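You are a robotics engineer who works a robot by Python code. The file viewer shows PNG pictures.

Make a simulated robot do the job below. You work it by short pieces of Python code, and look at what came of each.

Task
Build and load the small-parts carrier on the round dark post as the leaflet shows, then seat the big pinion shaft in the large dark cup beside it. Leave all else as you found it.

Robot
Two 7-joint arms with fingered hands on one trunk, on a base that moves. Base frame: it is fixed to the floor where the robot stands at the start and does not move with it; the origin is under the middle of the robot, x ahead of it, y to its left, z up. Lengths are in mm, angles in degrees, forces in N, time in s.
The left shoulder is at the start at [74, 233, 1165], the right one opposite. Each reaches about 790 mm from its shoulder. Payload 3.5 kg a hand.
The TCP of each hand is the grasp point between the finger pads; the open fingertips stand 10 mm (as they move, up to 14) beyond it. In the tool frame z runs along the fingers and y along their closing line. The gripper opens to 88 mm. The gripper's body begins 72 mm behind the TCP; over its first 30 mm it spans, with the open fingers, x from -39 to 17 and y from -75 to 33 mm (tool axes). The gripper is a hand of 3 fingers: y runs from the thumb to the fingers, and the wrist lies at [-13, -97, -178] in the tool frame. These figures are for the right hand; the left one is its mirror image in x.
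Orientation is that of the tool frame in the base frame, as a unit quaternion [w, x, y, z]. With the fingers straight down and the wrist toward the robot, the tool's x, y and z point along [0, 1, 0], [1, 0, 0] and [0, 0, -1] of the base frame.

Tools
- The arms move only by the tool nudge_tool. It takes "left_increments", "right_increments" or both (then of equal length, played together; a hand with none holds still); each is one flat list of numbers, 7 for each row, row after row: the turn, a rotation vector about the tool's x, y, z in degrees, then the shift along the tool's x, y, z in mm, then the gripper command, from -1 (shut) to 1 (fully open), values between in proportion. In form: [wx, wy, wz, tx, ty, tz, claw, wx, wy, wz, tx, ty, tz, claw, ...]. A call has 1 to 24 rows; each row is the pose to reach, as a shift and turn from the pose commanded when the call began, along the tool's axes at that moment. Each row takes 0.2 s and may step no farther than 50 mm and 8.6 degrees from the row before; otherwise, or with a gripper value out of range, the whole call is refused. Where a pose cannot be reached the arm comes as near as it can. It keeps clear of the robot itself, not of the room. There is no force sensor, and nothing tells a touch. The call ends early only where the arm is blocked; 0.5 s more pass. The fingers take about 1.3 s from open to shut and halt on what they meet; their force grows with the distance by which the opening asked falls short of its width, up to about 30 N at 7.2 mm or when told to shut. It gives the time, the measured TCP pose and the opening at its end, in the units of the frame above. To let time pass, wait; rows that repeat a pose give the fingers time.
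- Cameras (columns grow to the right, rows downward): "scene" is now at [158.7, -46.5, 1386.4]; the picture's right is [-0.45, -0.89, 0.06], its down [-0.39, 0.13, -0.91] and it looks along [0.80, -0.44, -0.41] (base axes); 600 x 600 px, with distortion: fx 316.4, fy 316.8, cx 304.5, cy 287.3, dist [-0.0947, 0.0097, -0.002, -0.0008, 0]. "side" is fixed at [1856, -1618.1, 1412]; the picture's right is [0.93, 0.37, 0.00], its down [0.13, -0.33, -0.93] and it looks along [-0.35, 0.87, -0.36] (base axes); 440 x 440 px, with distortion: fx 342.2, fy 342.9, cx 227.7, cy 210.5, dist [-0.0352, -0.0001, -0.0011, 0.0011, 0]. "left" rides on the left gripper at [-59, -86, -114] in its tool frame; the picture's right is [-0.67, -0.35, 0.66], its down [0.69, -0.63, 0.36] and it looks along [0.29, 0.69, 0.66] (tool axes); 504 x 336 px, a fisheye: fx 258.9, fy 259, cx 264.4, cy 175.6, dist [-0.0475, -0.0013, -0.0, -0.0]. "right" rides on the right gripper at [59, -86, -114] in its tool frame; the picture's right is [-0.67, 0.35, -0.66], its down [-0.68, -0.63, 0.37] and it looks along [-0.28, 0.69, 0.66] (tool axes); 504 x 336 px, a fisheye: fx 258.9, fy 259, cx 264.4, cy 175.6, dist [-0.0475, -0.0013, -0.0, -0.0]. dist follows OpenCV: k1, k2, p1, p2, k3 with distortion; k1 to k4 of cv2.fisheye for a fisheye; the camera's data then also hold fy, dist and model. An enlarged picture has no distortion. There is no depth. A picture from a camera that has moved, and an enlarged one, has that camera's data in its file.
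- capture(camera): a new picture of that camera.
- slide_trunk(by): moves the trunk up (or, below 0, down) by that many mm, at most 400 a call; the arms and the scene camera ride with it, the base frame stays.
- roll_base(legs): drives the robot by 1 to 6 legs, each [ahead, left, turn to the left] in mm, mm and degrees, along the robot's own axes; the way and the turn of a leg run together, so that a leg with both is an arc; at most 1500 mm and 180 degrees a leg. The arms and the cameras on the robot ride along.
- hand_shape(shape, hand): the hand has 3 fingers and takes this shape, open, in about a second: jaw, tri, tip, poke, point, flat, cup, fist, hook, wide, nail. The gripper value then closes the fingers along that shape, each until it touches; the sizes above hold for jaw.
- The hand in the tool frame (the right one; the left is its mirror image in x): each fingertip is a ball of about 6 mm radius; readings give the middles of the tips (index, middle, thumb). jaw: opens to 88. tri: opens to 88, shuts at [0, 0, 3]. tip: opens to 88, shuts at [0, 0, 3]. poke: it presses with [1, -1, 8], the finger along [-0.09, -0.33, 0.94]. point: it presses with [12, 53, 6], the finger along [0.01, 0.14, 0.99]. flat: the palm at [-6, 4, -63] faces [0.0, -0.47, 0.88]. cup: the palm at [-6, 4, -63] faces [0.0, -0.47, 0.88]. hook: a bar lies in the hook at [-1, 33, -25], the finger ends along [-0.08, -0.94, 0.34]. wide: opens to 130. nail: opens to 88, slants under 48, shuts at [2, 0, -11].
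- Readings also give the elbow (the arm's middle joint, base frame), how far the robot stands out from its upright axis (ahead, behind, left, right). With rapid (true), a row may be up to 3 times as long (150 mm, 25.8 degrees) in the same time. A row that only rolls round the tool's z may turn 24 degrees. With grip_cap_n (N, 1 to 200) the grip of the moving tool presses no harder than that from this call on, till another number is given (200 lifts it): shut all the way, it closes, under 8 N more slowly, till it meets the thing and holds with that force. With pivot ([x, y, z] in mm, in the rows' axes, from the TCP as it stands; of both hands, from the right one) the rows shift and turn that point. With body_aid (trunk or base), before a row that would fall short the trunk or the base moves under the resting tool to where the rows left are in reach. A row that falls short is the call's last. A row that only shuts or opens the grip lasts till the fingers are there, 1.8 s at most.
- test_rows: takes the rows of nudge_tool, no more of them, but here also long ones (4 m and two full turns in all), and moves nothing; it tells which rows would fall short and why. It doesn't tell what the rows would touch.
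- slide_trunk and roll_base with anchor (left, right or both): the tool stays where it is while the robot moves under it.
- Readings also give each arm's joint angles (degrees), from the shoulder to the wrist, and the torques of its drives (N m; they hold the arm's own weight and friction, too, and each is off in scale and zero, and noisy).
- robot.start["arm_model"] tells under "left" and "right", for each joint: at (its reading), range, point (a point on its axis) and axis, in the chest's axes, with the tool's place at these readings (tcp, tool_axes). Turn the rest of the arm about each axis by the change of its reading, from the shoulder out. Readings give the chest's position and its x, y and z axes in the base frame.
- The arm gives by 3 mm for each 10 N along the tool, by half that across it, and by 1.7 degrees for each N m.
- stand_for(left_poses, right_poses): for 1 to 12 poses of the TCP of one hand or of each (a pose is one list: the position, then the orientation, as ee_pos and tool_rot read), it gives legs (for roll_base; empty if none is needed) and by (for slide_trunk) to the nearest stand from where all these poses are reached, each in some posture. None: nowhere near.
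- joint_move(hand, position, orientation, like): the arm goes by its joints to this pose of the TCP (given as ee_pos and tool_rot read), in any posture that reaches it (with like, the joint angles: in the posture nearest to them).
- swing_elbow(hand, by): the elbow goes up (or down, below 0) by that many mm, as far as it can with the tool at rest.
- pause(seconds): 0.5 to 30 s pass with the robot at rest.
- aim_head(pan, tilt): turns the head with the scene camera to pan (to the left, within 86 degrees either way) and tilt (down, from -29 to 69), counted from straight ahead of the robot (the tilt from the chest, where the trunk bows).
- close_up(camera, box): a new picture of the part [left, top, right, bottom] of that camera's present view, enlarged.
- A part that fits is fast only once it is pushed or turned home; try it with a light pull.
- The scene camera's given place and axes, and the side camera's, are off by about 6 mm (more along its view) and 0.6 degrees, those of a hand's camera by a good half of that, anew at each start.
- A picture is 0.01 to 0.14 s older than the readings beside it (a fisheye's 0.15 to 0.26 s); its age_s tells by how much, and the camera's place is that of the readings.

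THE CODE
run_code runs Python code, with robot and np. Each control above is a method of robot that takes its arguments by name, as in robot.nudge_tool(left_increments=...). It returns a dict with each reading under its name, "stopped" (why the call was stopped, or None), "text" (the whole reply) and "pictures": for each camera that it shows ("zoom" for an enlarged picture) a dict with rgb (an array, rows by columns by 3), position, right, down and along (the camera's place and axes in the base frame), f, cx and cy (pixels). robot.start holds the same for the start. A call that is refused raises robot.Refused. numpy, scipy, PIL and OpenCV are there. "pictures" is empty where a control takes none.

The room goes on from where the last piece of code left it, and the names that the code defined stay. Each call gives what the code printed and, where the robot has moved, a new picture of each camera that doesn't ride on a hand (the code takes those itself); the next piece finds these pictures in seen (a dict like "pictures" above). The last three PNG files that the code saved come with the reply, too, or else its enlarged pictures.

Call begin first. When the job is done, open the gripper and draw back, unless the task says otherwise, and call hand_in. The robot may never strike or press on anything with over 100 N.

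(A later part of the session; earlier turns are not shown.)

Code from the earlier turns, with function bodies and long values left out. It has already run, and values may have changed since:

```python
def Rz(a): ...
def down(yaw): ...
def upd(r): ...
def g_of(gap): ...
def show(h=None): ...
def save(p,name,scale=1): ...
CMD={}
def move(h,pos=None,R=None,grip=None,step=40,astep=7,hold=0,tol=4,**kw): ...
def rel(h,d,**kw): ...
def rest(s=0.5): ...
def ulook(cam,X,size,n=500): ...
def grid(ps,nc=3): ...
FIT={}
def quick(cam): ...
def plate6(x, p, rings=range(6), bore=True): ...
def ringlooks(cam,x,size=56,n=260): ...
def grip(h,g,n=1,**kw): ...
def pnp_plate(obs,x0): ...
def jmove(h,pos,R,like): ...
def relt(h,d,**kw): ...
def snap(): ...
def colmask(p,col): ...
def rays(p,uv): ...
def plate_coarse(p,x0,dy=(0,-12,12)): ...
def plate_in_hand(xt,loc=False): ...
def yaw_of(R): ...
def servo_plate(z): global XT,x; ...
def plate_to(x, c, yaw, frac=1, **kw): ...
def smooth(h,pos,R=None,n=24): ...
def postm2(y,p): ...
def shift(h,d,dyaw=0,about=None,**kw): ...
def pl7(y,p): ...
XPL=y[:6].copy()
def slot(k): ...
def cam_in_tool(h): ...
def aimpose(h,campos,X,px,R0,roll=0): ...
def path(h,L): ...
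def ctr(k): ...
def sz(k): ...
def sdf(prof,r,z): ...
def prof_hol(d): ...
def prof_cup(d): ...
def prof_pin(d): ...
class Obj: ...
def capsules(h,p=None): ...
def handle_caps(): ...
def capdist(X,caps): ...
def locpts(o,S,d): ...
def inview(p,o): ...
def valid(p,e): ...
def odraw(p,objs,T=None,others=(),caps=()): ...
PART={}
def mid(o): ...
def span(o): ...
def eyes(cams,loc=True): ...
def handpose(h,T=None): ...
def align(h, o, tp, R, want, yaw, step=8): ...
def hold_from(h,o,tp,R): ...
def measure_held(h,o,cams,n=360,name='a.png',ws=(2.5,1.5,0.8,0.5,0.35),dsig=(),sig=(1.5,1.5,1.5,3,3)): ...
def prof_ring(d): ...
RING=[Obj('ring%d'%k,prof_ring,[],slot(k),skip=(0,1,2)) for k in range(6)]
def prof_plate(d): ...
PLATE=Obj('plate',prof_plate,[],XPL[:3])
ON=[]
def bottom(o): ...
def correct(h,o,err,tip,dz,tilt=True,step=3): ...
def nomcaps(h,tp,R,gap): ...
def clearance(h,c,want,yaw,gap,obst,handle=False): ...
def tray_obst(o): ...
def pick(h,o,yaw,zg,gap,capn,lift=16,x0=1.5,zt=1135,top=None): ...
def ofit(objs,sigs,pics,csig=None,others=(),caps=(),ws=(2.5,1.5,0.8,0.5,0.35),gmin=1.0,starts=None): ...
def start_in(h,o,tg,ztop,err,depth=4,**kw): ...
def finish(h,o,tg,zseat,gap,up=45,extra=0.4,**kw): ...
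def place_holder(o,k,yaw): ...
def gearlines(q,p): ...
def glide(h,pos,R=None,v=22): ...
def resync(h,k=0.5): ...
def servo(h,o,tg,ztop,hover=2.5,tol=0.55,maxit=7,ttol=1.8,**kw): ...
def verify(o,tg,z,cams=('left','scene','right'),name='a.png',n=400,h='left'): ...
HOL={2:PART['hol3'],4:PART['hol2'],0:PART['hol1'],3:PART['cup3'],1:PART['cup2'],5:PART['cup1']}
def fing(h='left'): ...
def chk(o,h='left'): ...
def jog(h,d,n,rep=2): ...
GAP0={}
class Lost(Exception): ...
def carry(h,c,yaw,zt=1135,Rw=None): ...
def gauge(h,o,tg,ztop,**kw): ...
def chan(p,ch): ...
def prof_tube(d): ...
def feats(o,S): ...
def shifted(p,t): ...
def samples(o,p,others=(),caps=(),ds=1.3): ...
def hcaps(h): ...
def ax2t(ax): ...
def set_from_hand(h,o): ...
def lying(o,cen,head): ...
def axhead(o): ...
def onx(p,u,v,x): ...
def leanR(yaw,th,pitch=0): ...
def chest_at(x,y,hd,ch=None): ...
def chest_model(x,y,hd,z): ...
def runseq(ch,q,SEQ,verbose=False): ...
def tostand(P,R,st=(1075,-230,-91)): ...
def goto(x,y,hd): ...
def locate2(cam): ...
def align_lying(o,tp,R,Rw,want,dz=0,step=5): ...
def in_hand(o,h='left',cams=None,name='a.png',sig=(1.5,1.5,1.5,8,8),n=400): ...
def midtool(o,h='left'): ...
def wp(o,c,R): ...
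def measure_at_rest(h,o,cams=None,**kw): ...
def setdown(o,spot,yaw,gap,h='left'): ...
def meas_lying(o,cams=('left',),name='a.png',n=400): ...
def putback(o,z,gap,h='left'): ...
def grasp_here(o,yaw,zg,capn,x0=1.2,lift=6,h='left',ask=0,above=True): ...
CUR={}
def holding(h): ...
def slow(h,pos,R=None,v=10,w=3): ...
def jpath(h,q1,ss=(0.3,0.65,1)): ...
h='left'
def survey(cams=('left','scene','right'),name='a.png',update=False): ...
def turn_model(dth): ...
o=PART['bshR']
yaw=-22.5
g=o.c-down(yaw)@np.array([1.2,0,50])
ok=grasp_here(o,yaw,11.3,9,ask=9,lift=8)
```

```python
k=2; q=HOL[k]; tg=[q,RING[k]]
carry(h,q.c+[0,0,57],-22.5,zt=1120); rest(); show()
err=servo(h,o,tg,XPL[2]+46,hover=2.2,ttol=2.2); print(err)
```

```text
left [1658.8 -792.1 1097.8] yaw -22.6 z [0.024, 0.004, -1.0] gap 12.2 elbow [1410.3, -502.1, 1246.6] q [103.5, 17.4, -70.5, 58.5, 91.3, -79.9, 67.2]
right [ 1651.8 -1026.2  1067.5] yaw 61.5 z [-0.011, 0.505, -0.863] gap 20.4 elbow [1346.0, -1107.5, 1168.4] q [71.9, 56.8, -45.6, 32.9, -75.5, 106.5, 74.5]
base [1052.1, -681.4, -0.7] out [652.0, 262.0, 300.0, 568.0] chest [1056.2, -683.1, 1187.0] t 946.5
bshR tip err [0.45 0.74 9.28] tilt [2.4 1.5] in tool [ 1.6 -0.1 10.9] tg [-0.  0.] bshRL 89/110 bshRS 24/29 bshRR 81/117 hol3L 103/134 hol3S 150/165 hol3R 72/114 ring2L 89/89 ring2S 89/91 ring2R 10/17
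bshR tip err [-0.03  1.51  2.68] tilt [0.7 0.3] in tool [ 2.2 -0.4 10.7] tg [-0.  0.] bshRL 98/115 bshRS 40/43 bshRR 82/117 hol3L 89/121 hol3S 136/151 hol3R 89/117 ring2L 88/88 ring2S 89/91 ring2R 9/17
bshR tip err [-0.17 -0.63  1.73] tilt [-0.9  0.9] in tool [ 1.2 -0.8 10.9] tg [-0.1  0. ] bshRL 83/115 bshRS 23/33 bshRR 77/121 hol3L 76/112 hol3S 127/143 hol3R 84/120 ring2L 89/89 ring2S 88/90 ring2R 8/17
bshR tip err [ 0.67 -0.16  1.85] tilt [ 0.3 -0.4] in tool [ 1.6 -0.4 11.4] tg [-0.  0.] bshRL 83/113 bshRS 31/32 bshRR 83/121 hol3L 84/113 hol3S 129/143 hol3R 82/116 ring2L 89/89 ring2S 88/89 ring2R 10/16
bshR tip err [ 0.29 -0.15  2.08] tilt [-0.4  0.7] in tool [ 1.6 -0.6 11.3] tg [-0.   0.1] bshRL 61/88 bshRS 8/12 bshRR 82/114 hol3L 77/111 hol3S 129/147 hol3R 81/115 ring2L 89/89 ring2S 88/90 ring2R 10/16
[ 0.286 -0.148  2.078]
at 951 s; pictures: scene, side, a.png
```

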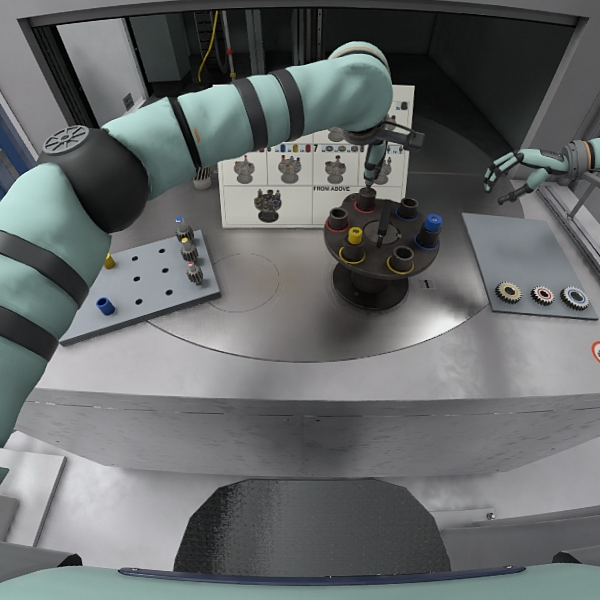

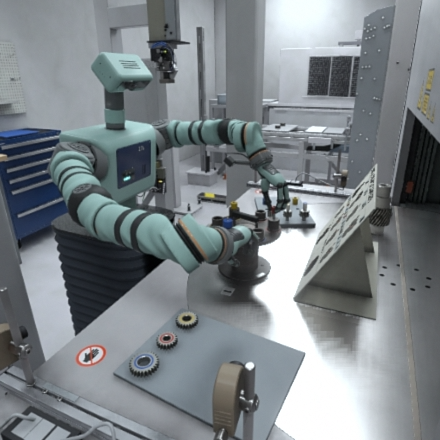

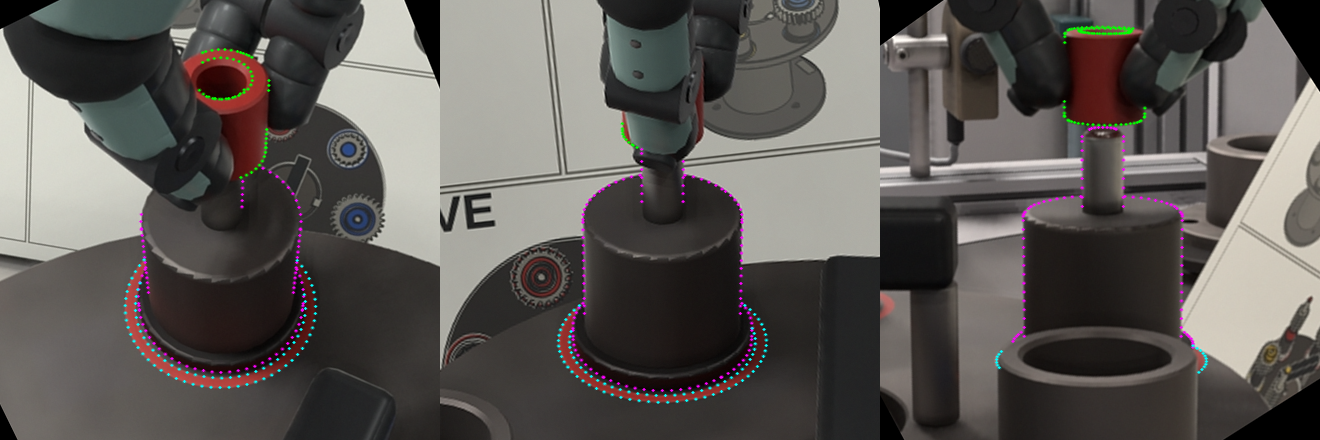

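```python
e=start_in(h,o,tg,XPL[2]+46,err,depth=5)
if e is not None:
    finish(h,o,tg,XPL[2]+30,27,up=35,extra=-0.8,name='b.png'); CUR['left']=None
show()
```

```text
bshR tip err [ 0.04  0.05 -5.5 ] tilt [-0.2  0.3] in tool [ 1.6 -0.5 11.5] tg [-0.3  0.6] bshRL 68/90 bshRS 7/9 bshRR 87/112 hol3L 68/102 hol3S 88/133 hol3R 70/97 ring2L 86/88 ring2S 89/91 ring2R 11/16
entered
SEAT bshR off [-0.37  0.19 -0.04] tilt [-0.1  0.4] bshRL 101/125 bshRS 141/155 bshRR 137/159 hol3L 98/119 hol3S 82/131 hol3R 63/87 ring2L 20/76 ring2S 36/90 ring2R 10/15
left [1657.9 -791.8 1107.3] yaw -22.5 z [0.05, -0.039, -0.998] gap 25.6 elbow [1411.4, -487.3, 1252.1] q [103.0, 19.4, -70.4, 62.0, 89.3, -77.7, 69.2]
right [ 1651.9 -1026.1  1067.5] yaw 61.5 z [-0.011, 0.505, -0.863] gap 20.4 elbow [1345.7, -1102.6, 1174.7] q [71.9, 56.3, -45.9, 31.8, -75.6, 106.9, 73.7]
base [1052.1, -681.4, -0.7] out [657.0, 262.0, 299.0, 568.0] chest [1055.9, -683.1, 1190.7] t 959.8
at 960 s; pictures: scene, side, a.png, b.png
```

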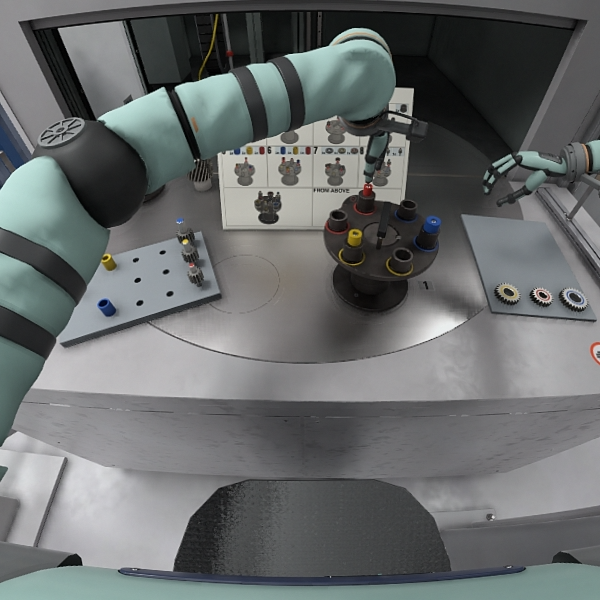

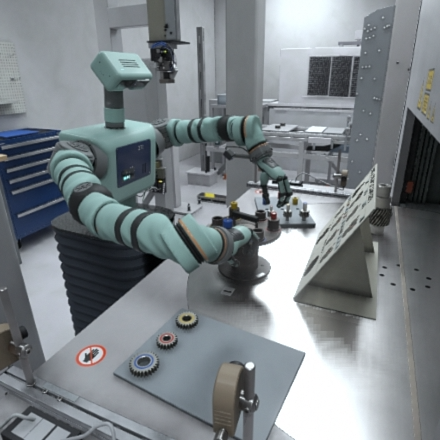

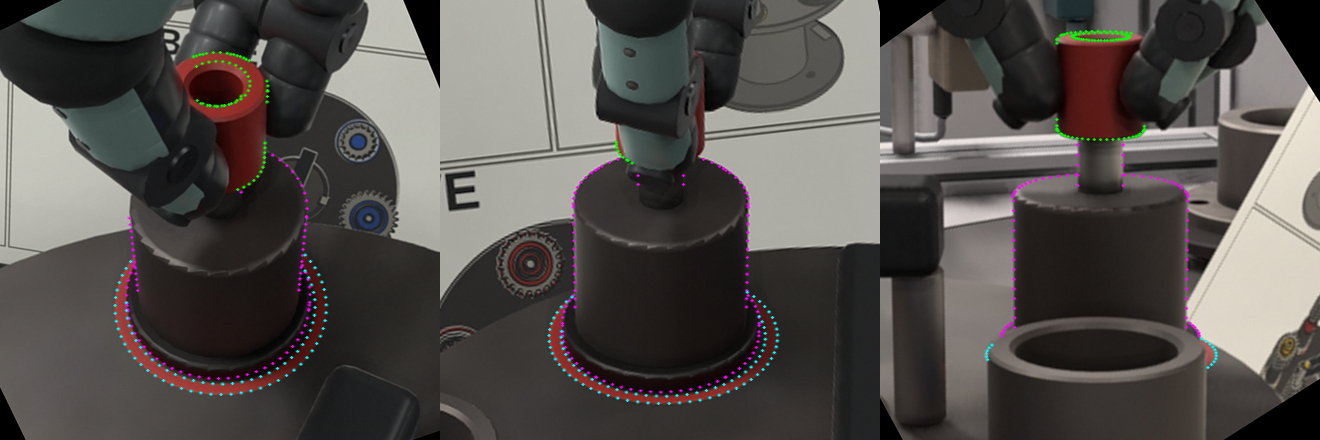

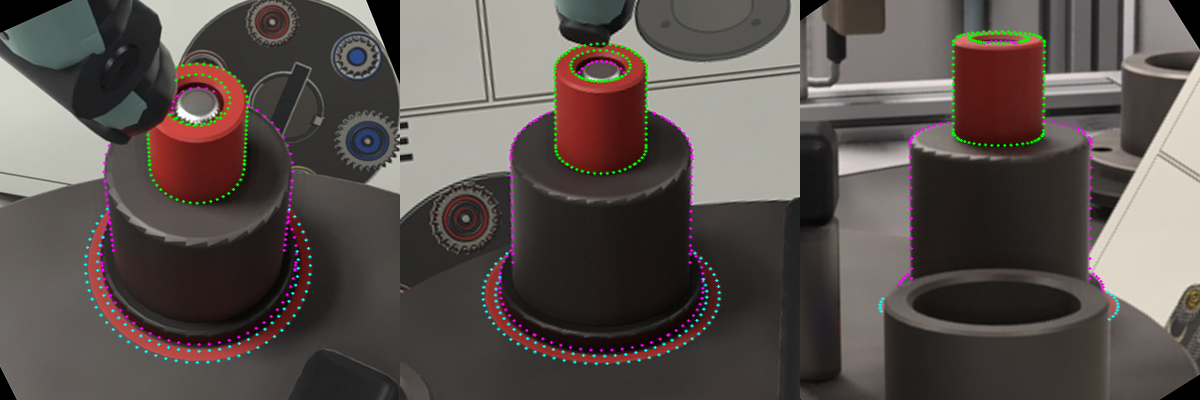

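```python
move(h,CMD[h][0]+[0,0,30],down(-22.5),step=15)
for k in (1,3,5):
    c=HOL[k].c+[0,0,10.3]
    print(k,[(y,clearance(h,c,[1.2,0,24],y,35,[x for x in ON if x is not HOL[k]],True)) for y in (-45,-35,-30,-22.5,-17,-10,0)], 'own cup',clearance(h,c,[1.2,0,24],-22,18,[HOL[k]]))
o=PART['slvB']; yaw=-22.5
print('clr',clearance(h,o.c,[1.2,0,24],yaw,35,tray_obst(o)))
g=o.c-down(yaw)@np.array([1.2,0,62])
print(path(h,[([g[0],g[1],1130],yaw),(g,yaw)]))
```

```text
1 [(-45, 9.5), (-35, 14.2), (-30, 16.8), (-22.5, 20.8), (-17, 23.8), (-10, 22.5), (0, 19.3)] own cup 0.6
3 [(-45, 26.4), (-35, 25.7), (-30, 26.0), (-22.5, 27.0), (-17, 27.5), (-10, 24.1), (0, 20.7)] own cup 0.6
5 [(-45, 22.0), (-35, 21.4), (-30, 21.9), (-22.5, 18.9), (-17, 16.6), (-10, 13.7), (0, 9.9)] own cup 0.6
clr 71.0
[1504. -312. 1130.] {'clear': 564, 'endclear': 650, 'err': np.float64(0.0), 'q': array([ 76., 108., -62., 113., 124., -63.,  21.]), 'elbow': array([1151., -162., 1295.])}
[1504. -312.  979.] {'clear': 650, 'endclear': 651, 'err': np.float64(0.0), 'q': array([ 61., 102., -72., 116.,  97., -36.,  22.]), 'elbow': array([1174., -157., 1262.])}
None
at 961 s; pictures: scene, side
```

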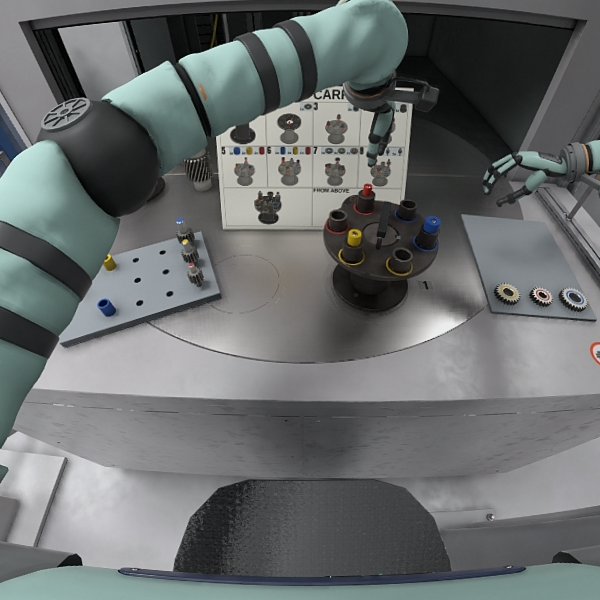

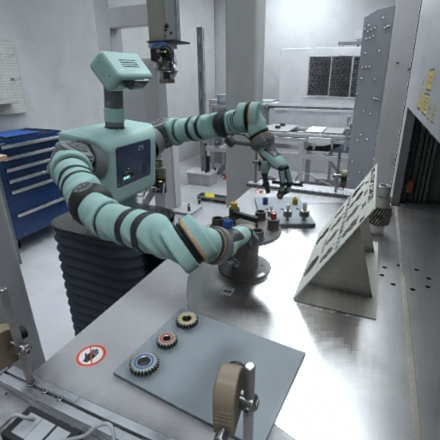

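```python
move(h,[1560,-520,1130],down(-22.5),grip=g_of(35),step=35); show()
upd(robot.swing_elbow(hand='left',by=-70)); show()
print(path(h,[([g[0],g[1],1100],yaw),(g,yaw),([1553,-227,980],yaw)]))
```

```text
left [1559.5 -520.1 1131.6] yaw -22.4 z [0.001, -0.002, -1.0] gap 33.4 elbow [1316.5, -234.4, 1267.5] q [89.5, 72.4, -62.6, 113.3, 103.3, -81.6, 67.0]
right [ 1651.7 -1025.6  1067.3] yaw 61.4 z [-0.01, 0.505, -0.863] gap 20.4 elbow [1344.7, -1102.4, 1174.1] q [72.1, 55.8, -46.2, 30.8, -75.8, 107.3, 73.0]
base [1052.1, -681.4, -0.7] out [639.0, 262.0, 516.0, 568.0] chest [1054.4, -682.1, 1192.0] t 962.9
left [1558.4 -520.5 1130.3] yaw -22.4 z [-0.001, -0.003, -1.0] gap 33.4 elbow [1332.0, -240.4, 1200.9] q [73.7, 63.5, -40.0, 112.6, 103.3, -100.0, 70.7]
right [ 1651.2 -1025.5  1067.5] yaw 61.4 z [-0.01, 0.505, -0.863] gap 20.4 elbow [1344.7, -1102.4, 1174.1] q [71.9, 55.8, -45.9, 30.9, -76.0, 107.3, 73.0]
base [1052.1, -681.4, -0.7] out [639.0, 262.0, 516.0, 568.0] chest [1054.0, -681.6, 1192.0] t 964.0
[1504. -312. 1100.] {'clear': 652, 'endclear': 656, 'err': np.float64(0.1), 'q': array([ 25.,  95.,  -5., 112., 116., -74.,  29.]), 'elbow': array([1162., -147., 1226.])}
[1504. -312.  979.] {'clear': 656, 'endclear': 656, 'err': np.float64(0.0), 'q': array([ 14.,  83., -10., 114.,  95., -64.,  26.]), 'elbow': array([1157., -146., 1153.])}
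[1553 -227  980] {'clear': 656, 'endclear': 656, 'err': np.float64(0.0), 'q': array([ 22.,  78., -11.,  91., 107., -70.,   5.]), 'elbow': array([1183., -155., 1135.])}
None
at 964 s; pictures: scene, side
```

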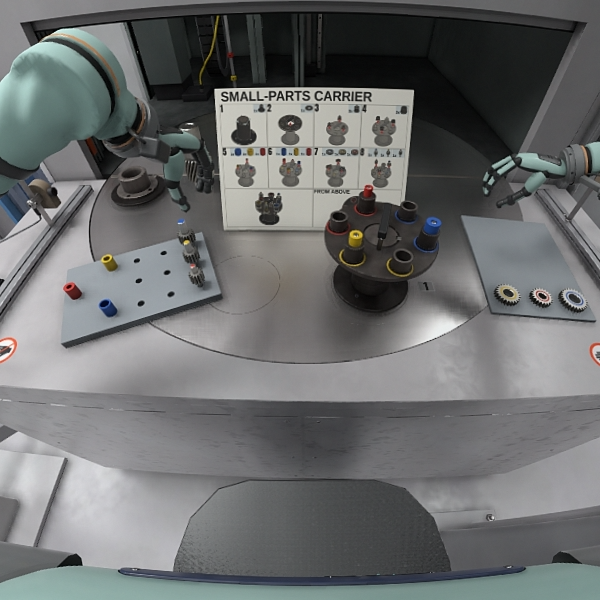

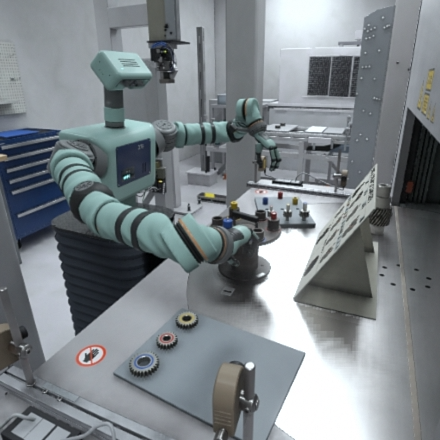

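```python
move(h,[g[0],g[1],1060],down(yaw),step=30); move(h,g,step=20); rest(); show()
ok=grasp_here(o,yaw,24,8,lift=8); print(ok); show()
if ok: CUR['left']=o; rest(3); in_hand(o,sig=(1.5,1.5,1.5,3,3),cams=['left','scene'])
```

```text
left [1505.2 -309.2  977. ] yaw -22.4 z [0.001, -0.002, -1.0] gap 33.4 elbow [1155.2, -148.0, 1171.0] q [14.5, 87.1, -12.6, 114.4, 95.8, -59.1, 25.4]
right [ 1651.2 -1023.8  1067.8] yaw 61.3 z [-0.008, 0.503, -0.864] gap 20.4 elbow [1348.2, -1105.2, 1174.9] q [72.1, 55.8, -45.9, 30.7, -76.0, 107.4, 73.0]
base [1052.1, -681.4, -0.7] out [638.0, 262.0, 602.0, 567.0] chest [1053.3, -681.0, 1192.4] t 968.5
slvB at [1504.3 -310.6  917.3] in tool [ 0.4 -0.5 59.9] {'slvB/left': [218, 231], 'slvB/scene': [242, 287]} tilt [-0.05 -0.11]
slvB at [1504.2 -310.7  917.2] in tool [ 1.3  0.7 45.5] {'slvB/left': [207, 225], 'slvB/scene': [246, 293]} tilt [ 0.01 -0.13]
slvB at [1504.1 -310.6  917.2] in tool [ 1.4 -0.5 22.6] {'slvB/left': [241, 252], 'slvB/scene': [258, 295]} tilt [-0.04  0.26]
slvB at [1504.2 -310.8  917.2] in tool [ 1.3  1.2 25.2] {'slvB/left': [233, 251], 'slvB/scene': [257, 295]} tilt [-0.11 -0.13]
slvB at [1504.3 -310.9  917.3] in tool [ 1.4 -1.2 23.7] {'slvB/left': [229, 245], 'slvB/scene': [252, 294]} tilt [-0.14 -0.18]
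slvB at [1504.3 -310.7  917.2] in tool [ 1.  -0.7 24. ] {'slvB/left': [232, 249], 'slvB/scene': [254, 295]} tilt [0.32 0.33]
   gap 18.4 [[-5.5, 13.6, 2.9], [9.5, 12.9, 3.1], [-0.2, -14.7, 2.5]]
slvB mid [1504.8 -309.   940.6] axis [0.01 0.   1.  ] mid in tool [ 1.2 -0.5  9.3] axis in tool [ 0.01  0.01 -1.  ] fit 0.84 gap 17.9 [[-5.5, 13.6, 2.9], [10.1, 13.3, 3.8], [0.3, -16.7, 2.7]]
True
left [1504.1 -310.8  950.8] yaw -22.4 z [0.005, 0.003, -1.0] gap 17.9 elbow [1154.3, -146.2, 1149.5] q [13.0, 83.5, -13.7, 114.1, 90.6, -58.1, 25.3]
right [ 1651.3 -1023.7  1067.8] yaw 61.3 z [-0.008, 0.503, -0.864] gap 20.4 elbow [1347.8, -1101.4, 1173.4] q [72.1, 55.9, -45.8, 31.1, -76.0, 107.3, 73.2]
base [1052.1, -681.4, -0.7] out [638.0, 262.0, 603.0, 567.0] chest [1053.5, -681.8, 1191.6] t 979.4
slvB mid [1504.4 -309.8  941.3] axis [ 0.02 -0.    1.  ] mid in tool [ 1.3 -0.5  9.2] axis in tool [ 0.01  0.02 -1.  ] fit 0.91 gap 18.1 [[-5.5, 13.6, 2.9], [10.1, 13.3, 3.8], [0.3, -15.8, 1.8]]
at 982 s; pictures: scene, side, a.png
```

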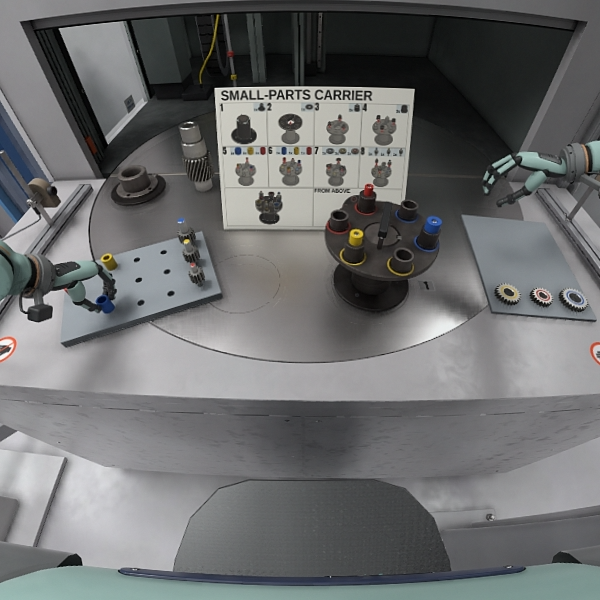

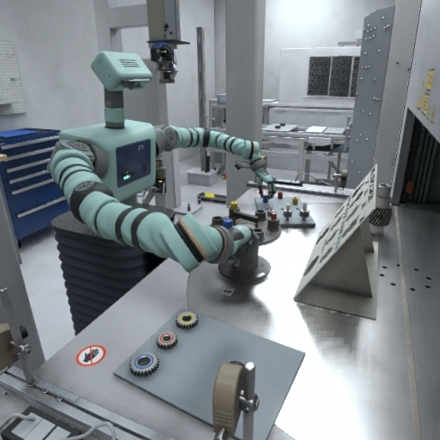

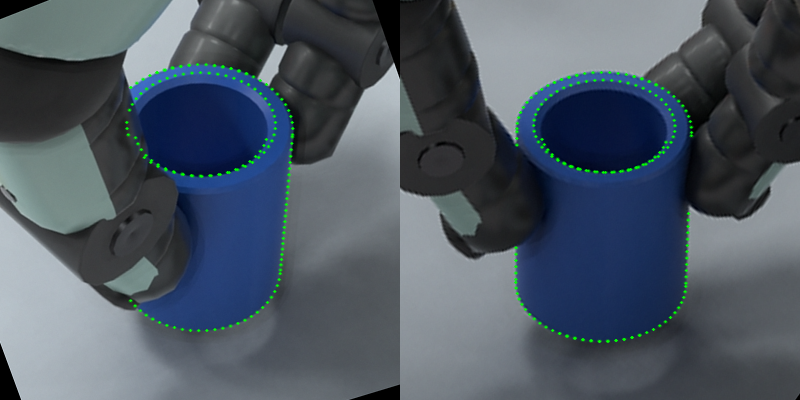

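```python
k=1; q=HOL[k]; tg=[q,RING[k]]
p0=CMD[h][0]
path(h,[([p0[0],p0[1],1135],-22.5),([q.c[0],q.c[1],1135],-17),([q.c[0],q.c[1],1075],-17)])
print([ (j['range']) for j in robot.start['arm_model']['left']['joints']] if 'joints' in robot.start['arm_model']['left'] else robot.start['arm_model']['left'].keys())
```

```text
[1503. -312. 1135.] {'clear': 655, 'endclear': 655, 'err': np.float64(0.0), 'q': array([ 32.,  98.,  -9., 110., 122., -77.,  29.]), 'elbow': array([1163., -151., 1246.])}
[1637. -863. 1135.] {'clear': 445, 'endclear': 445, 'err': np.float64(0.2), 'q': array([110.,  -3., -56.,  31.,  84., -88.,  66.]), 'elbow': array([1369., -605., 1254.])}
[1637. -863. 1075.] {'clear': 445, 'endclear': 445, 'err': np.float64(0.0), 'q': array([103.,  -2., -60.,  37.,  80., -84.,  70.]), 'elbow': array([1380., -592., 1219.])}
dict_keys(['at', 'range', 'point', 'axis', 'slides', 'tcp', 'tool_axes'])
at 982 s; pictures: none, as the robot has not moved
```

```python
carry(h,q.c+[0,0,24.3+11],-17,zt=1135); rest(); show()
err=servo(h,o,tg,XPL[2]+24.3,hover=2.2); print(err)
```

```text
left [1635.  -864.8 1089.4] yaw -16.9 z [0.025, 0.003, -1.0] gap 14.7 elbow [1384.8, -584.3, 1228.0] q [104.4, 0.8, -61.9, 43.4, 81.7, -86.2, 74.0]
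right [ 1652.  -1025.9  1067.7] yaw 61.5 z [-0.011, 0.505, -0.863] gap 20.4 elbow [1344.7, -1103.7, 1170.5] q [71.9, 56.5, -45.5, 32.4, -75.8, 106.7, 74.2]
base [1052.1, -681.4, -0.7] out [639.0, 262.0, 311.0, 568.0] chest [1055.9, -684.1, 1188.0] t 1009.1
slvB tip err [-0.22 -0.    9.53] tilt [-0.7 -0. ] in tool [ 2.  -0.4 24.8] tg [-0. -0.] slvBL 101/174 slvBS 107/142 slvBR 131/212 cup2L 93/114 cup2S 94/132 cup2R 120/155 ring1L 89/89 ring1S 89/91 ring1R 86/86
slvB tip err [0.05 0.44 2.57] tilt [-0.9 -0.6] in tool [ 1.8 -0.3 24.6] tg [-0.1 -0. ] slvBL 100/179 slvBS 71/138 slvBR 171/218 cup2L 93/104 cup2S 77/111 cup2R 94/137 ring1L 88/89 ring1S 91/91 ring1R 86/86
[0.05  0.435 2.574]
at 1010 s; pictures: scene, side, a.png
```

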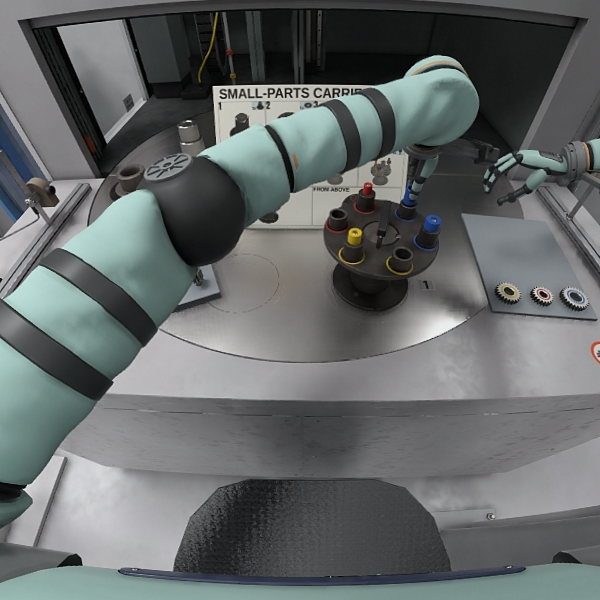

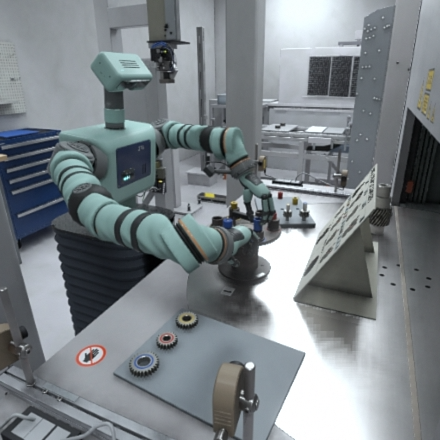

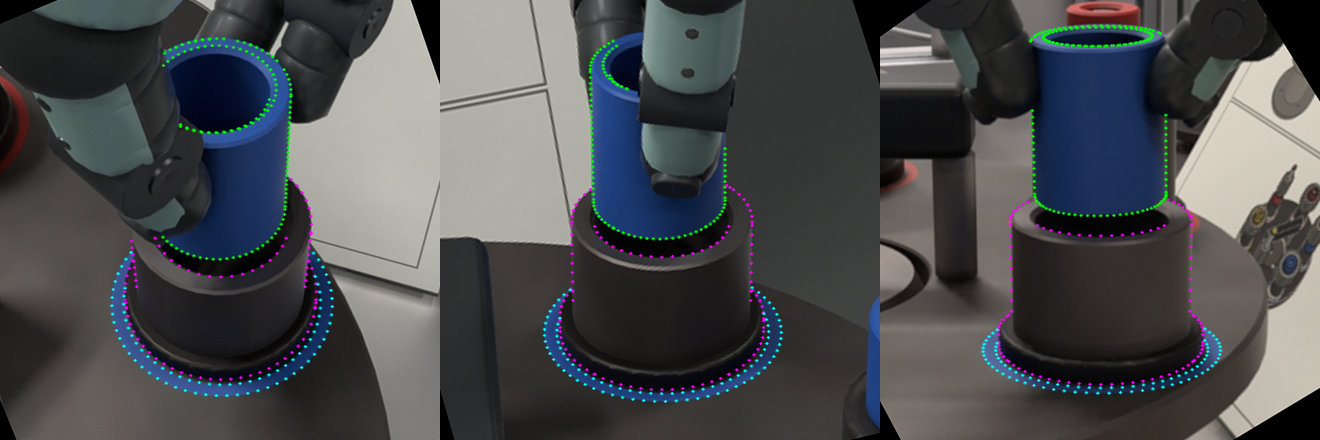

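```python
GAP0[h]=15
e=start_in(h,o,tg,XPL[2]+24.3,err,depth=5)
if e is not None:
    rel(h,[0,0,-7.5],step=1.5); rest(); e,tip=gauge(h,o,tg,XPL[2]+24.3)
show()
```

```text
slvB tip err [-0.15  0.24 -4.53] tilt [0.5 1. ] in tool [ 1.9 -0.7 23.9] tg [-0.5 -0.3] slvBL 100/155 slvBS 58/90 slvBR 131/173 cup2L 92/105 cup2S 87/124 cup2R 111/136 ring1L 86/87 ring1S 90/91 ring1R 84/84
entered
slvB tip err [ -0.08   0.71 -11.95] tilt [0.9 1.2] in tool [ 2.4 -1.1 23.8] tg [-0.5 -0.2] slvBL 115/150 slvBS 56/70 slvBR 123/145 cup2L 78/93 cup2S 84/114 cup2R 95/129 ring1L 83/84 ring1S 89/91 ring1R 83/83
left [1637.  -865.1 1068.6] yaw -17.1 z [0.026, 0.002, -1.0] gap 17.6 elbow [1388.8, -578.2, 1215.1] q [102.0, 0.6, -63.1, 44.6, 79.5, -84.4, 74.7]
right [ 1652.1 -1025.8  1067.7] yaw 61.5 z [-0.011, 0.505, -0.863] gap 20.4 elbow [1344.7, -1103.7, 1170.5] q [71.9, 56.5, -45.5, 32.5, -75.8, 106.7, 74.2]
base [1052.1, -681.4, -0.7] out [639.0, 262.0, 311.0, 568.0] chest [1056.0, -684.1, 1188.0] t 1014.5
at 1015 s; pictures: scene, side, a.png
```

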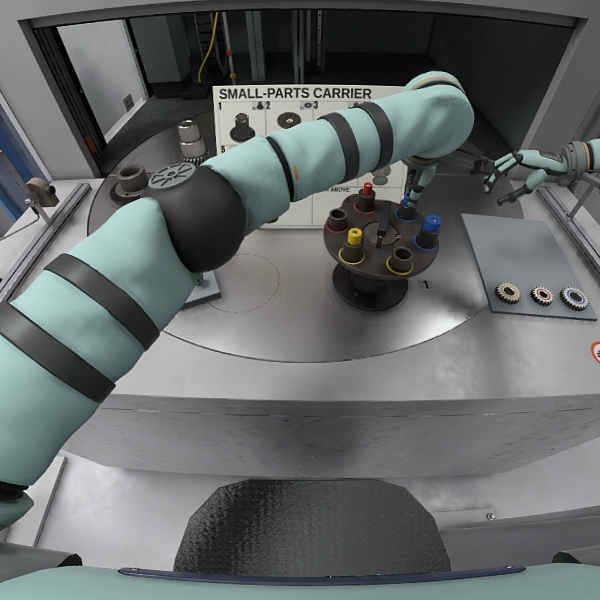

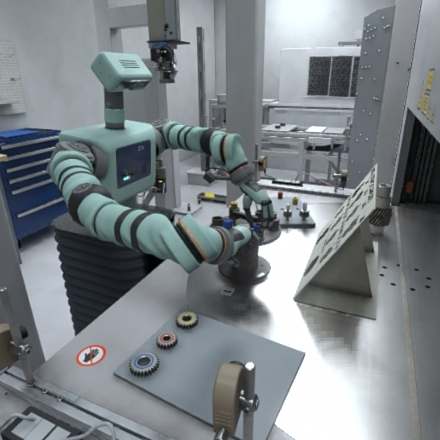

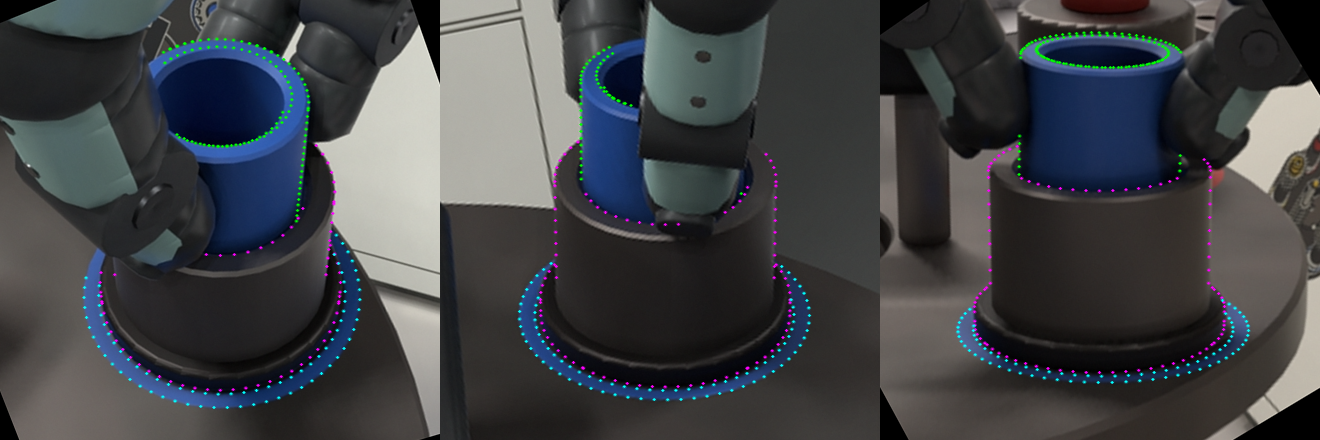

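```python
r=grip(h,g_of(35),2); CUR['left']=None; rel(h,[0,0,38],step=8); rest(); show()
def seatz(o,tg,z0,zs=6,cams=('left','scene','right'),name='b.png'):
    eyes(cams); o.c=np.r_[tg[0].c[:2],z0]; o.t=np.zeros(2); pr=o.fn(o.d)[0]
    zt=z0+pr[:,1].max(); zb=min(q.c[2] for q in tg)-8; cen=np.r_[o.c[:2],(zt+zb)/2]; size=max(62,(zt-zb)+14,2*pr[:,0].max()+14)
    ps=[ulook(c,cen,size,420) for c in cams]; cp=hcaps('left')+handle_caps(); oth=[q for q in ON if q not in tg and q is not o]+[PLATE]
    T=ofit([o]+tg,[[1,1,zs,2,2]]+[[0]*5]*len(tg),ps,{'left':0.5,'right':0.5,'scene':0.5},others=oth,caps=cp,ws=(4,2.5,1.2,0.8,0.5,0.35))
    print('SEAT',o.name,'xy off',np.round(o.c[:2]-tg[0].c[:2],2),'z over plate %.2f'%(o.c[2]-XPL[2]),'tilt',np.round(o.t,1),FIT['st'],T)
    save(grid([odraw(p,[o]+tg,T,oth,cp) for p in ps],len(ps)),name)
seatz(o,tg,XPL[2]+6)
```

```text
move err left [ 3.547  0.373 -1.825] [ 0.086 -0.052  0.247]
left [1633.3 -865.3 1106.9] yaw -17.3 z [0.025, 0.003, -1.0] gap 35.3 elbow [1383.5, -585.0, 1236.5] q [105.8, 0.6, -60.0, 42.3, 82.5, -87.9, 73.3]
right [ 1652.  -1025.8  1067.7] yaw 61.5 z [-0.011, 0.505, -0.863] gap 20.4 elbow [1344.7, -1103.7, 1170.5] q [71.9, 56.5, -45.5, 32.4, -75.8, 106.7, 74.2]
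base [1052.1, -681.4, -0.7] out [639.0, 262.0, 311.0, 568.0] chest [1055.9, -684.1, 1188.0] t 1017.8
SEAT slvB xy off [0.04 0.55] z over plate 6.29 tilt [ 0.9 -0.2] {'slvB/left': [119, 162], 'slvB/scene': [134, 169], 'slvB/right': [130, 172], 'cup2/left': [67, 120], 'cup2/scene': [58, 124], 'cup2/right': [62, 130], 'ring1/left': [89, 89], 'ring1/scene': [82, 91], 'ring1/right': [86, 86]} {'left': array([ 0.177,  0.058, -0.426]), 'right': array([-0.039,  0.057, -0.544]), 'scene': array([-0.267,  0.606,  0.271])}
at 1018 s; pictures: scene, side, b.png
```

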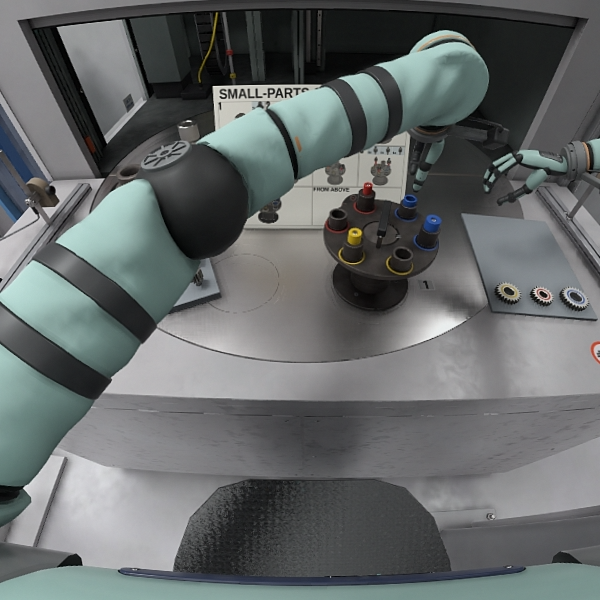

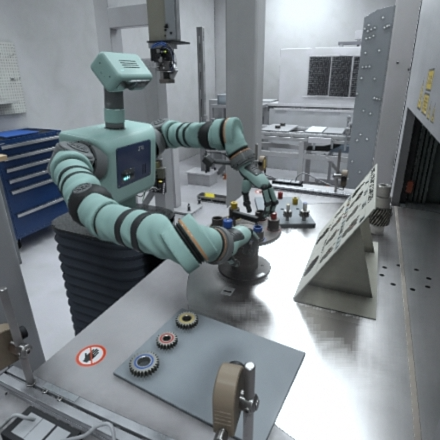

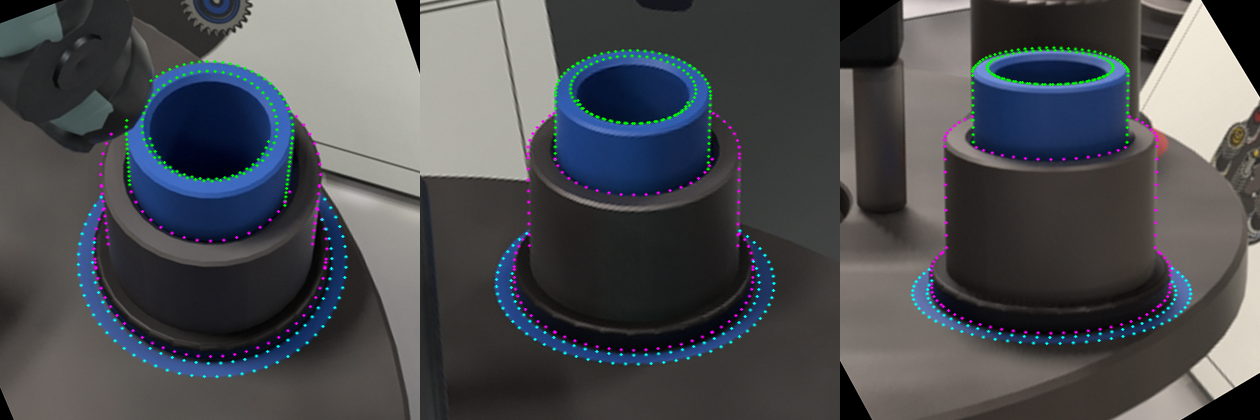

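```python
ON.append(o); print(robot.start['arm_model']['left']['range'])
resync(h,1.0)
move(h,[1620,-850,1135],down(-20),step=15)
o=PART['slvY']; yaw=-22.5
print('clr',clearance(h,o.c,[1.2,0,24],yaw,35,tray_obst(o)))
g=o.c-down(yaw)@np.array([1.2,0,62])
move(h,[1590,-520,1125],down(yaw),grip=g_of(35),step=35); move(h,[g[0],g[1],1060],down(yaw),step=30); move(h,g,step=20); rest(); show()
ok=grasp_here(o,yaw,24,8,lift=8); print(ok); show()
if ok: CUR['left']=o; rest(3); in_hand(o,sig=(1.5,1.5,1.5,3,3),cams=['left','scene'])
```

```text
[[-66.0, 170.0], [-23.0, 147.0], [-147.0, 147.0], [2.0, 144.0], [-164.0, 164.0], [-164.0, 164.0], [-172.0, 172.0]]
clr 25.8
left [1621.  -267.8  975.8] yaw -22.4 z [-0.001, 0.002, -1.0] gap 35.3 elbow [1250.3, -178.4, 1142.8] q [44.3, 73.9, -32.3, 82.0, 104.2, -66.5, 7.9]
right [ 1652.3 -1023.9  1067.4] yaw 61.4 z [-0.008, 0.504, -0.863] gap 20.4 elbow [1347.5, -1104.3, 1172.1] q [72.0, 56.2, -45.6, 31.6, -76.0, 107.1, 73.6]
base [1052.1, -681.4, -0.7] out [639.0, 262.0, 570.0, 567.0] chest [1054.8, -680.6, 1190.7] t 1026.9
slvY at [1619.7 -267.8  917.5] in tool [-0.3 -1.9 57.9] {'slvY/left': [215, 229], 'slvY/scene': [220, 259]} tilt [0.11 0.1 ]
slvY at [1620.1 -267.5  917.4] in tool [ 0.6  0.9 46.7] {'slvY/left': [207, 223], 'slvY/scene': [216, 259]} tilt [0.05 0.02]
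slvY at [1619.8 -267.8  917.6] in tool [ 1.5 -0.6 23.8] {'slvY/left': [223, 236], 'slvY/scene': [222, 260]} tilt [-0.11 -0.03]
   gap 16.4 [[-5.3, 13.7, 2.7], [9.0, 13.4, 4.1], [1.2, -16.0, 1.2]]
slvY mid [1618.9 -268.   943.7] axis [0.02 0.05 1.  ] mid in tool [ 0.7 -1.5  8.7] axis in tool [ 0.05 -0.01 -1.  ] fit 0.87 gap 16.5 [[-5.1, 13.1, 3.0], [9.0, 13.4, 4.1], [-1.2, -16.1, 3.3]]
True
left [1619.7 -270.5  952.3] yaw -22.3 z [-0.001, -0.003, -1.0] gap 16.5 elbow [1246.4, -177.9, 1131.9] q [42.1, 72.3, -32.5, 81.4, 102.0, -63.7, 6.5]
right [ 1652.3 -1023.9  1067.4] yaw 61.4 z [-0.008, 0.504, -0.863] gap 20.4 elbow [1347.5, -1104.3, 1172.1] q [71.9, 56.2, -45.6, 31.6, -76.0, 107.1, 73.6]
base [1052.1, -681.4, -0.7] out [639.0, 262.0, 569.0, 567.0] chest [1054.8, -680.7, 1190.7] t 1034.6
slvY mid [1618.8 -268.2  943.6] axis [0.02 0.05 1.  ] mid in tool [ 0.6 -1.6  8.7] axis in tool [ 0.05 -0.01 -1.  ] fit 0.90 gap 16.5 [[-5.1, 13.1, 3.0], [9.0, 13.4, 4.1], [-1.2, -16.1, 3.3]]
at 1038 s; pictures: scene, side, a.png
```

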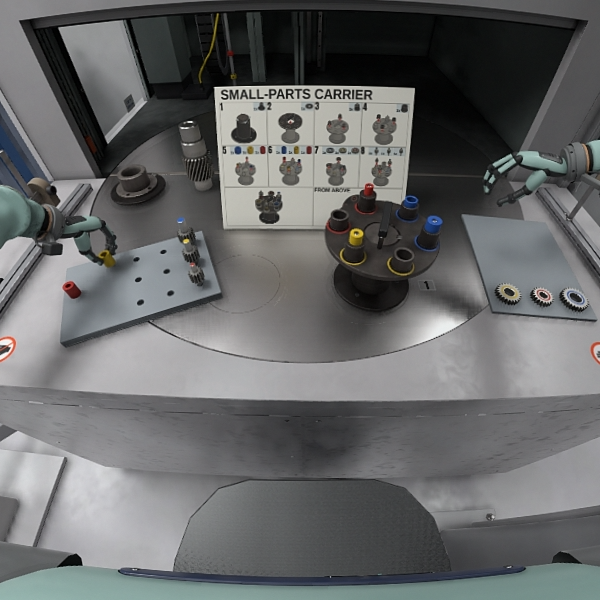

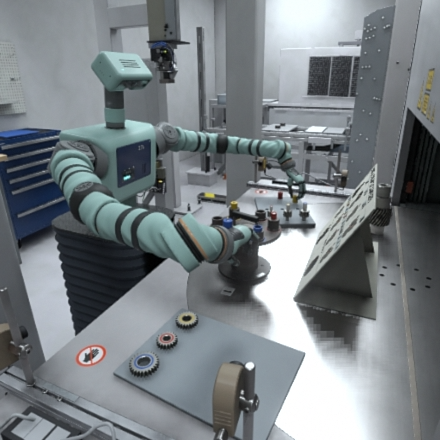

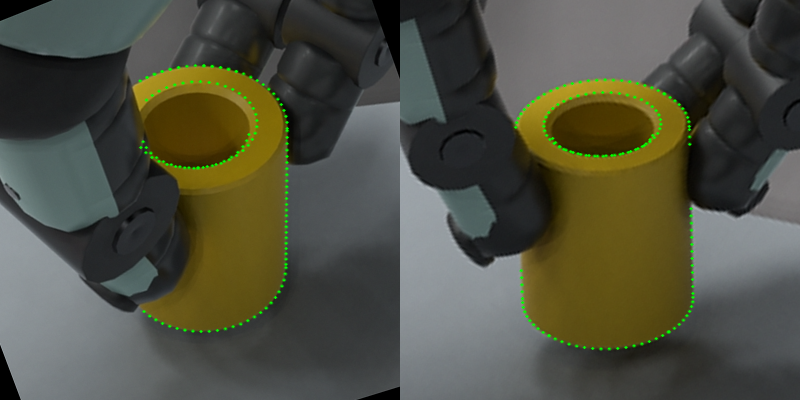

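```python
def place_sleeve(o,k,yaw):
    q=HOL[k]; tg=[q,RING[k]]; zr=XPL[2]+24.3
    carry(h,q.c+[0,0,24.3+11],yaw,zt=1135); rest(); show()
    err=servo(h,o,tg,zr,hover=2.2); print(err)
    if err is None: return False
    e=start_in(h,o,tg,zr,err,depth=5)
    if e is None: return False
    rel(h,[0,0,-(11.5+e[2])],step=1.5); rest(); e,tip=gauge(h,o,tg,zr)
    if e[2]>-9.5: return False
    r=grip(h,g_of(35),2); CUR['left']=None; rel(h,[0,0,38],step=8); rest(); seatz(o,tg,XPL[2]+6); ON.append(o); return True
GAP0[h]=16.7
print(place_sleeve(o,5,-30)); show()
```

```text
gap 0.2 [[-5.6, 3.6, 2.9], [9.9, 0.2, 3.5], [1.5, -1.5, 1.7]]
Traceback (most recent call last):
  File "code145", line 3, in place_sleeve
    carry(h,q.c+[0,0,24.3+11],yaw,zt=1135); rest(); show()
    ~~~~~^^^^^^^^^^^^^^^^^^^^^^^^^^^^^^^^^
  File "code87", line 19, in carry
    slow(h,[p0[0],p0[1],zt],v=8); slow(h,[g[0],g[1],zt],Rw); slow(h,g,v=6)
    ~~~~^^^^^^^^^^^^^^^^^^^^^^^^
  File "code118", line 18, in slow
    if CUR.get(h) is not None: holding(h)
                               ~~~~~~~^^^
  File "code118", line 4, in holding
    if GR[h]<-0.99 and (g<GAP0[h]-3.5 or g>GAP0[h]+4): fing(h); raise Lost('gap changed from %.1f to %.1f'%(GAP0[h],g))
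                                                                ^^^^^^^^^^^^^^^^^^^^^^^^^^^^^^^^^^^^^^^^^^^^^^^^^^^^^^^
Lost: gap changed from 16.7 to 0.2
at 1045 s; pictures: scene, side
```

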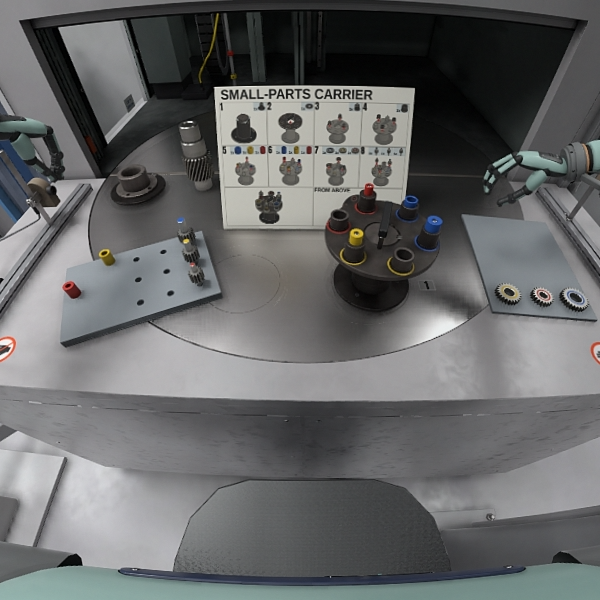

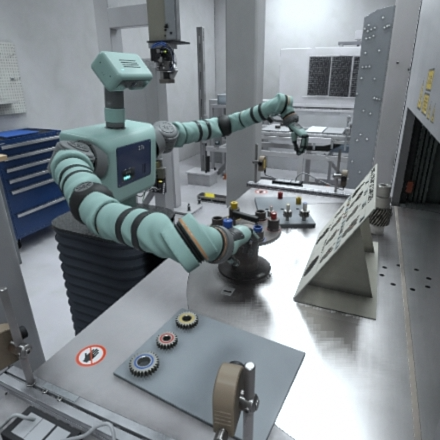

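```python
CUR['left']=None; show(); grip(h,g_of(35),2); eyes(['left','scene'])
X=np.array([1620,-262,930.]); ps=[ulook(c,X,110,500) for c in ['left','scene']]
save(grid(ps,2),'a.png')
```

```text
left [1619.8 -269.2 1134.5] yaw -22.3 z [-0.001, -0.003, -1.0] gap 0.2 elbow [1265.0, -184.0, 1212.4] q [63.0, 79.7, -32.2, 79.1, 118.4, -88.5, 17.8]
right [ 1652.4 -1024.   1067.4] yaw 61.4 z [-0.008, 0.504, -0.863] gap 20.4 elbow [1347.5, -1104.3, 1172.1] q [71.9, 56.2, -45.6, 31.6, -76.0, 107.1, 73.6]
base [1052.1, -681.4, -0.7] out [639.0, 262.0, 564.0, 567.0] chest [1054.9, -680.7, 1190.7] t 1044.5
at 1046 s; pictures: scene, side, a.png
```

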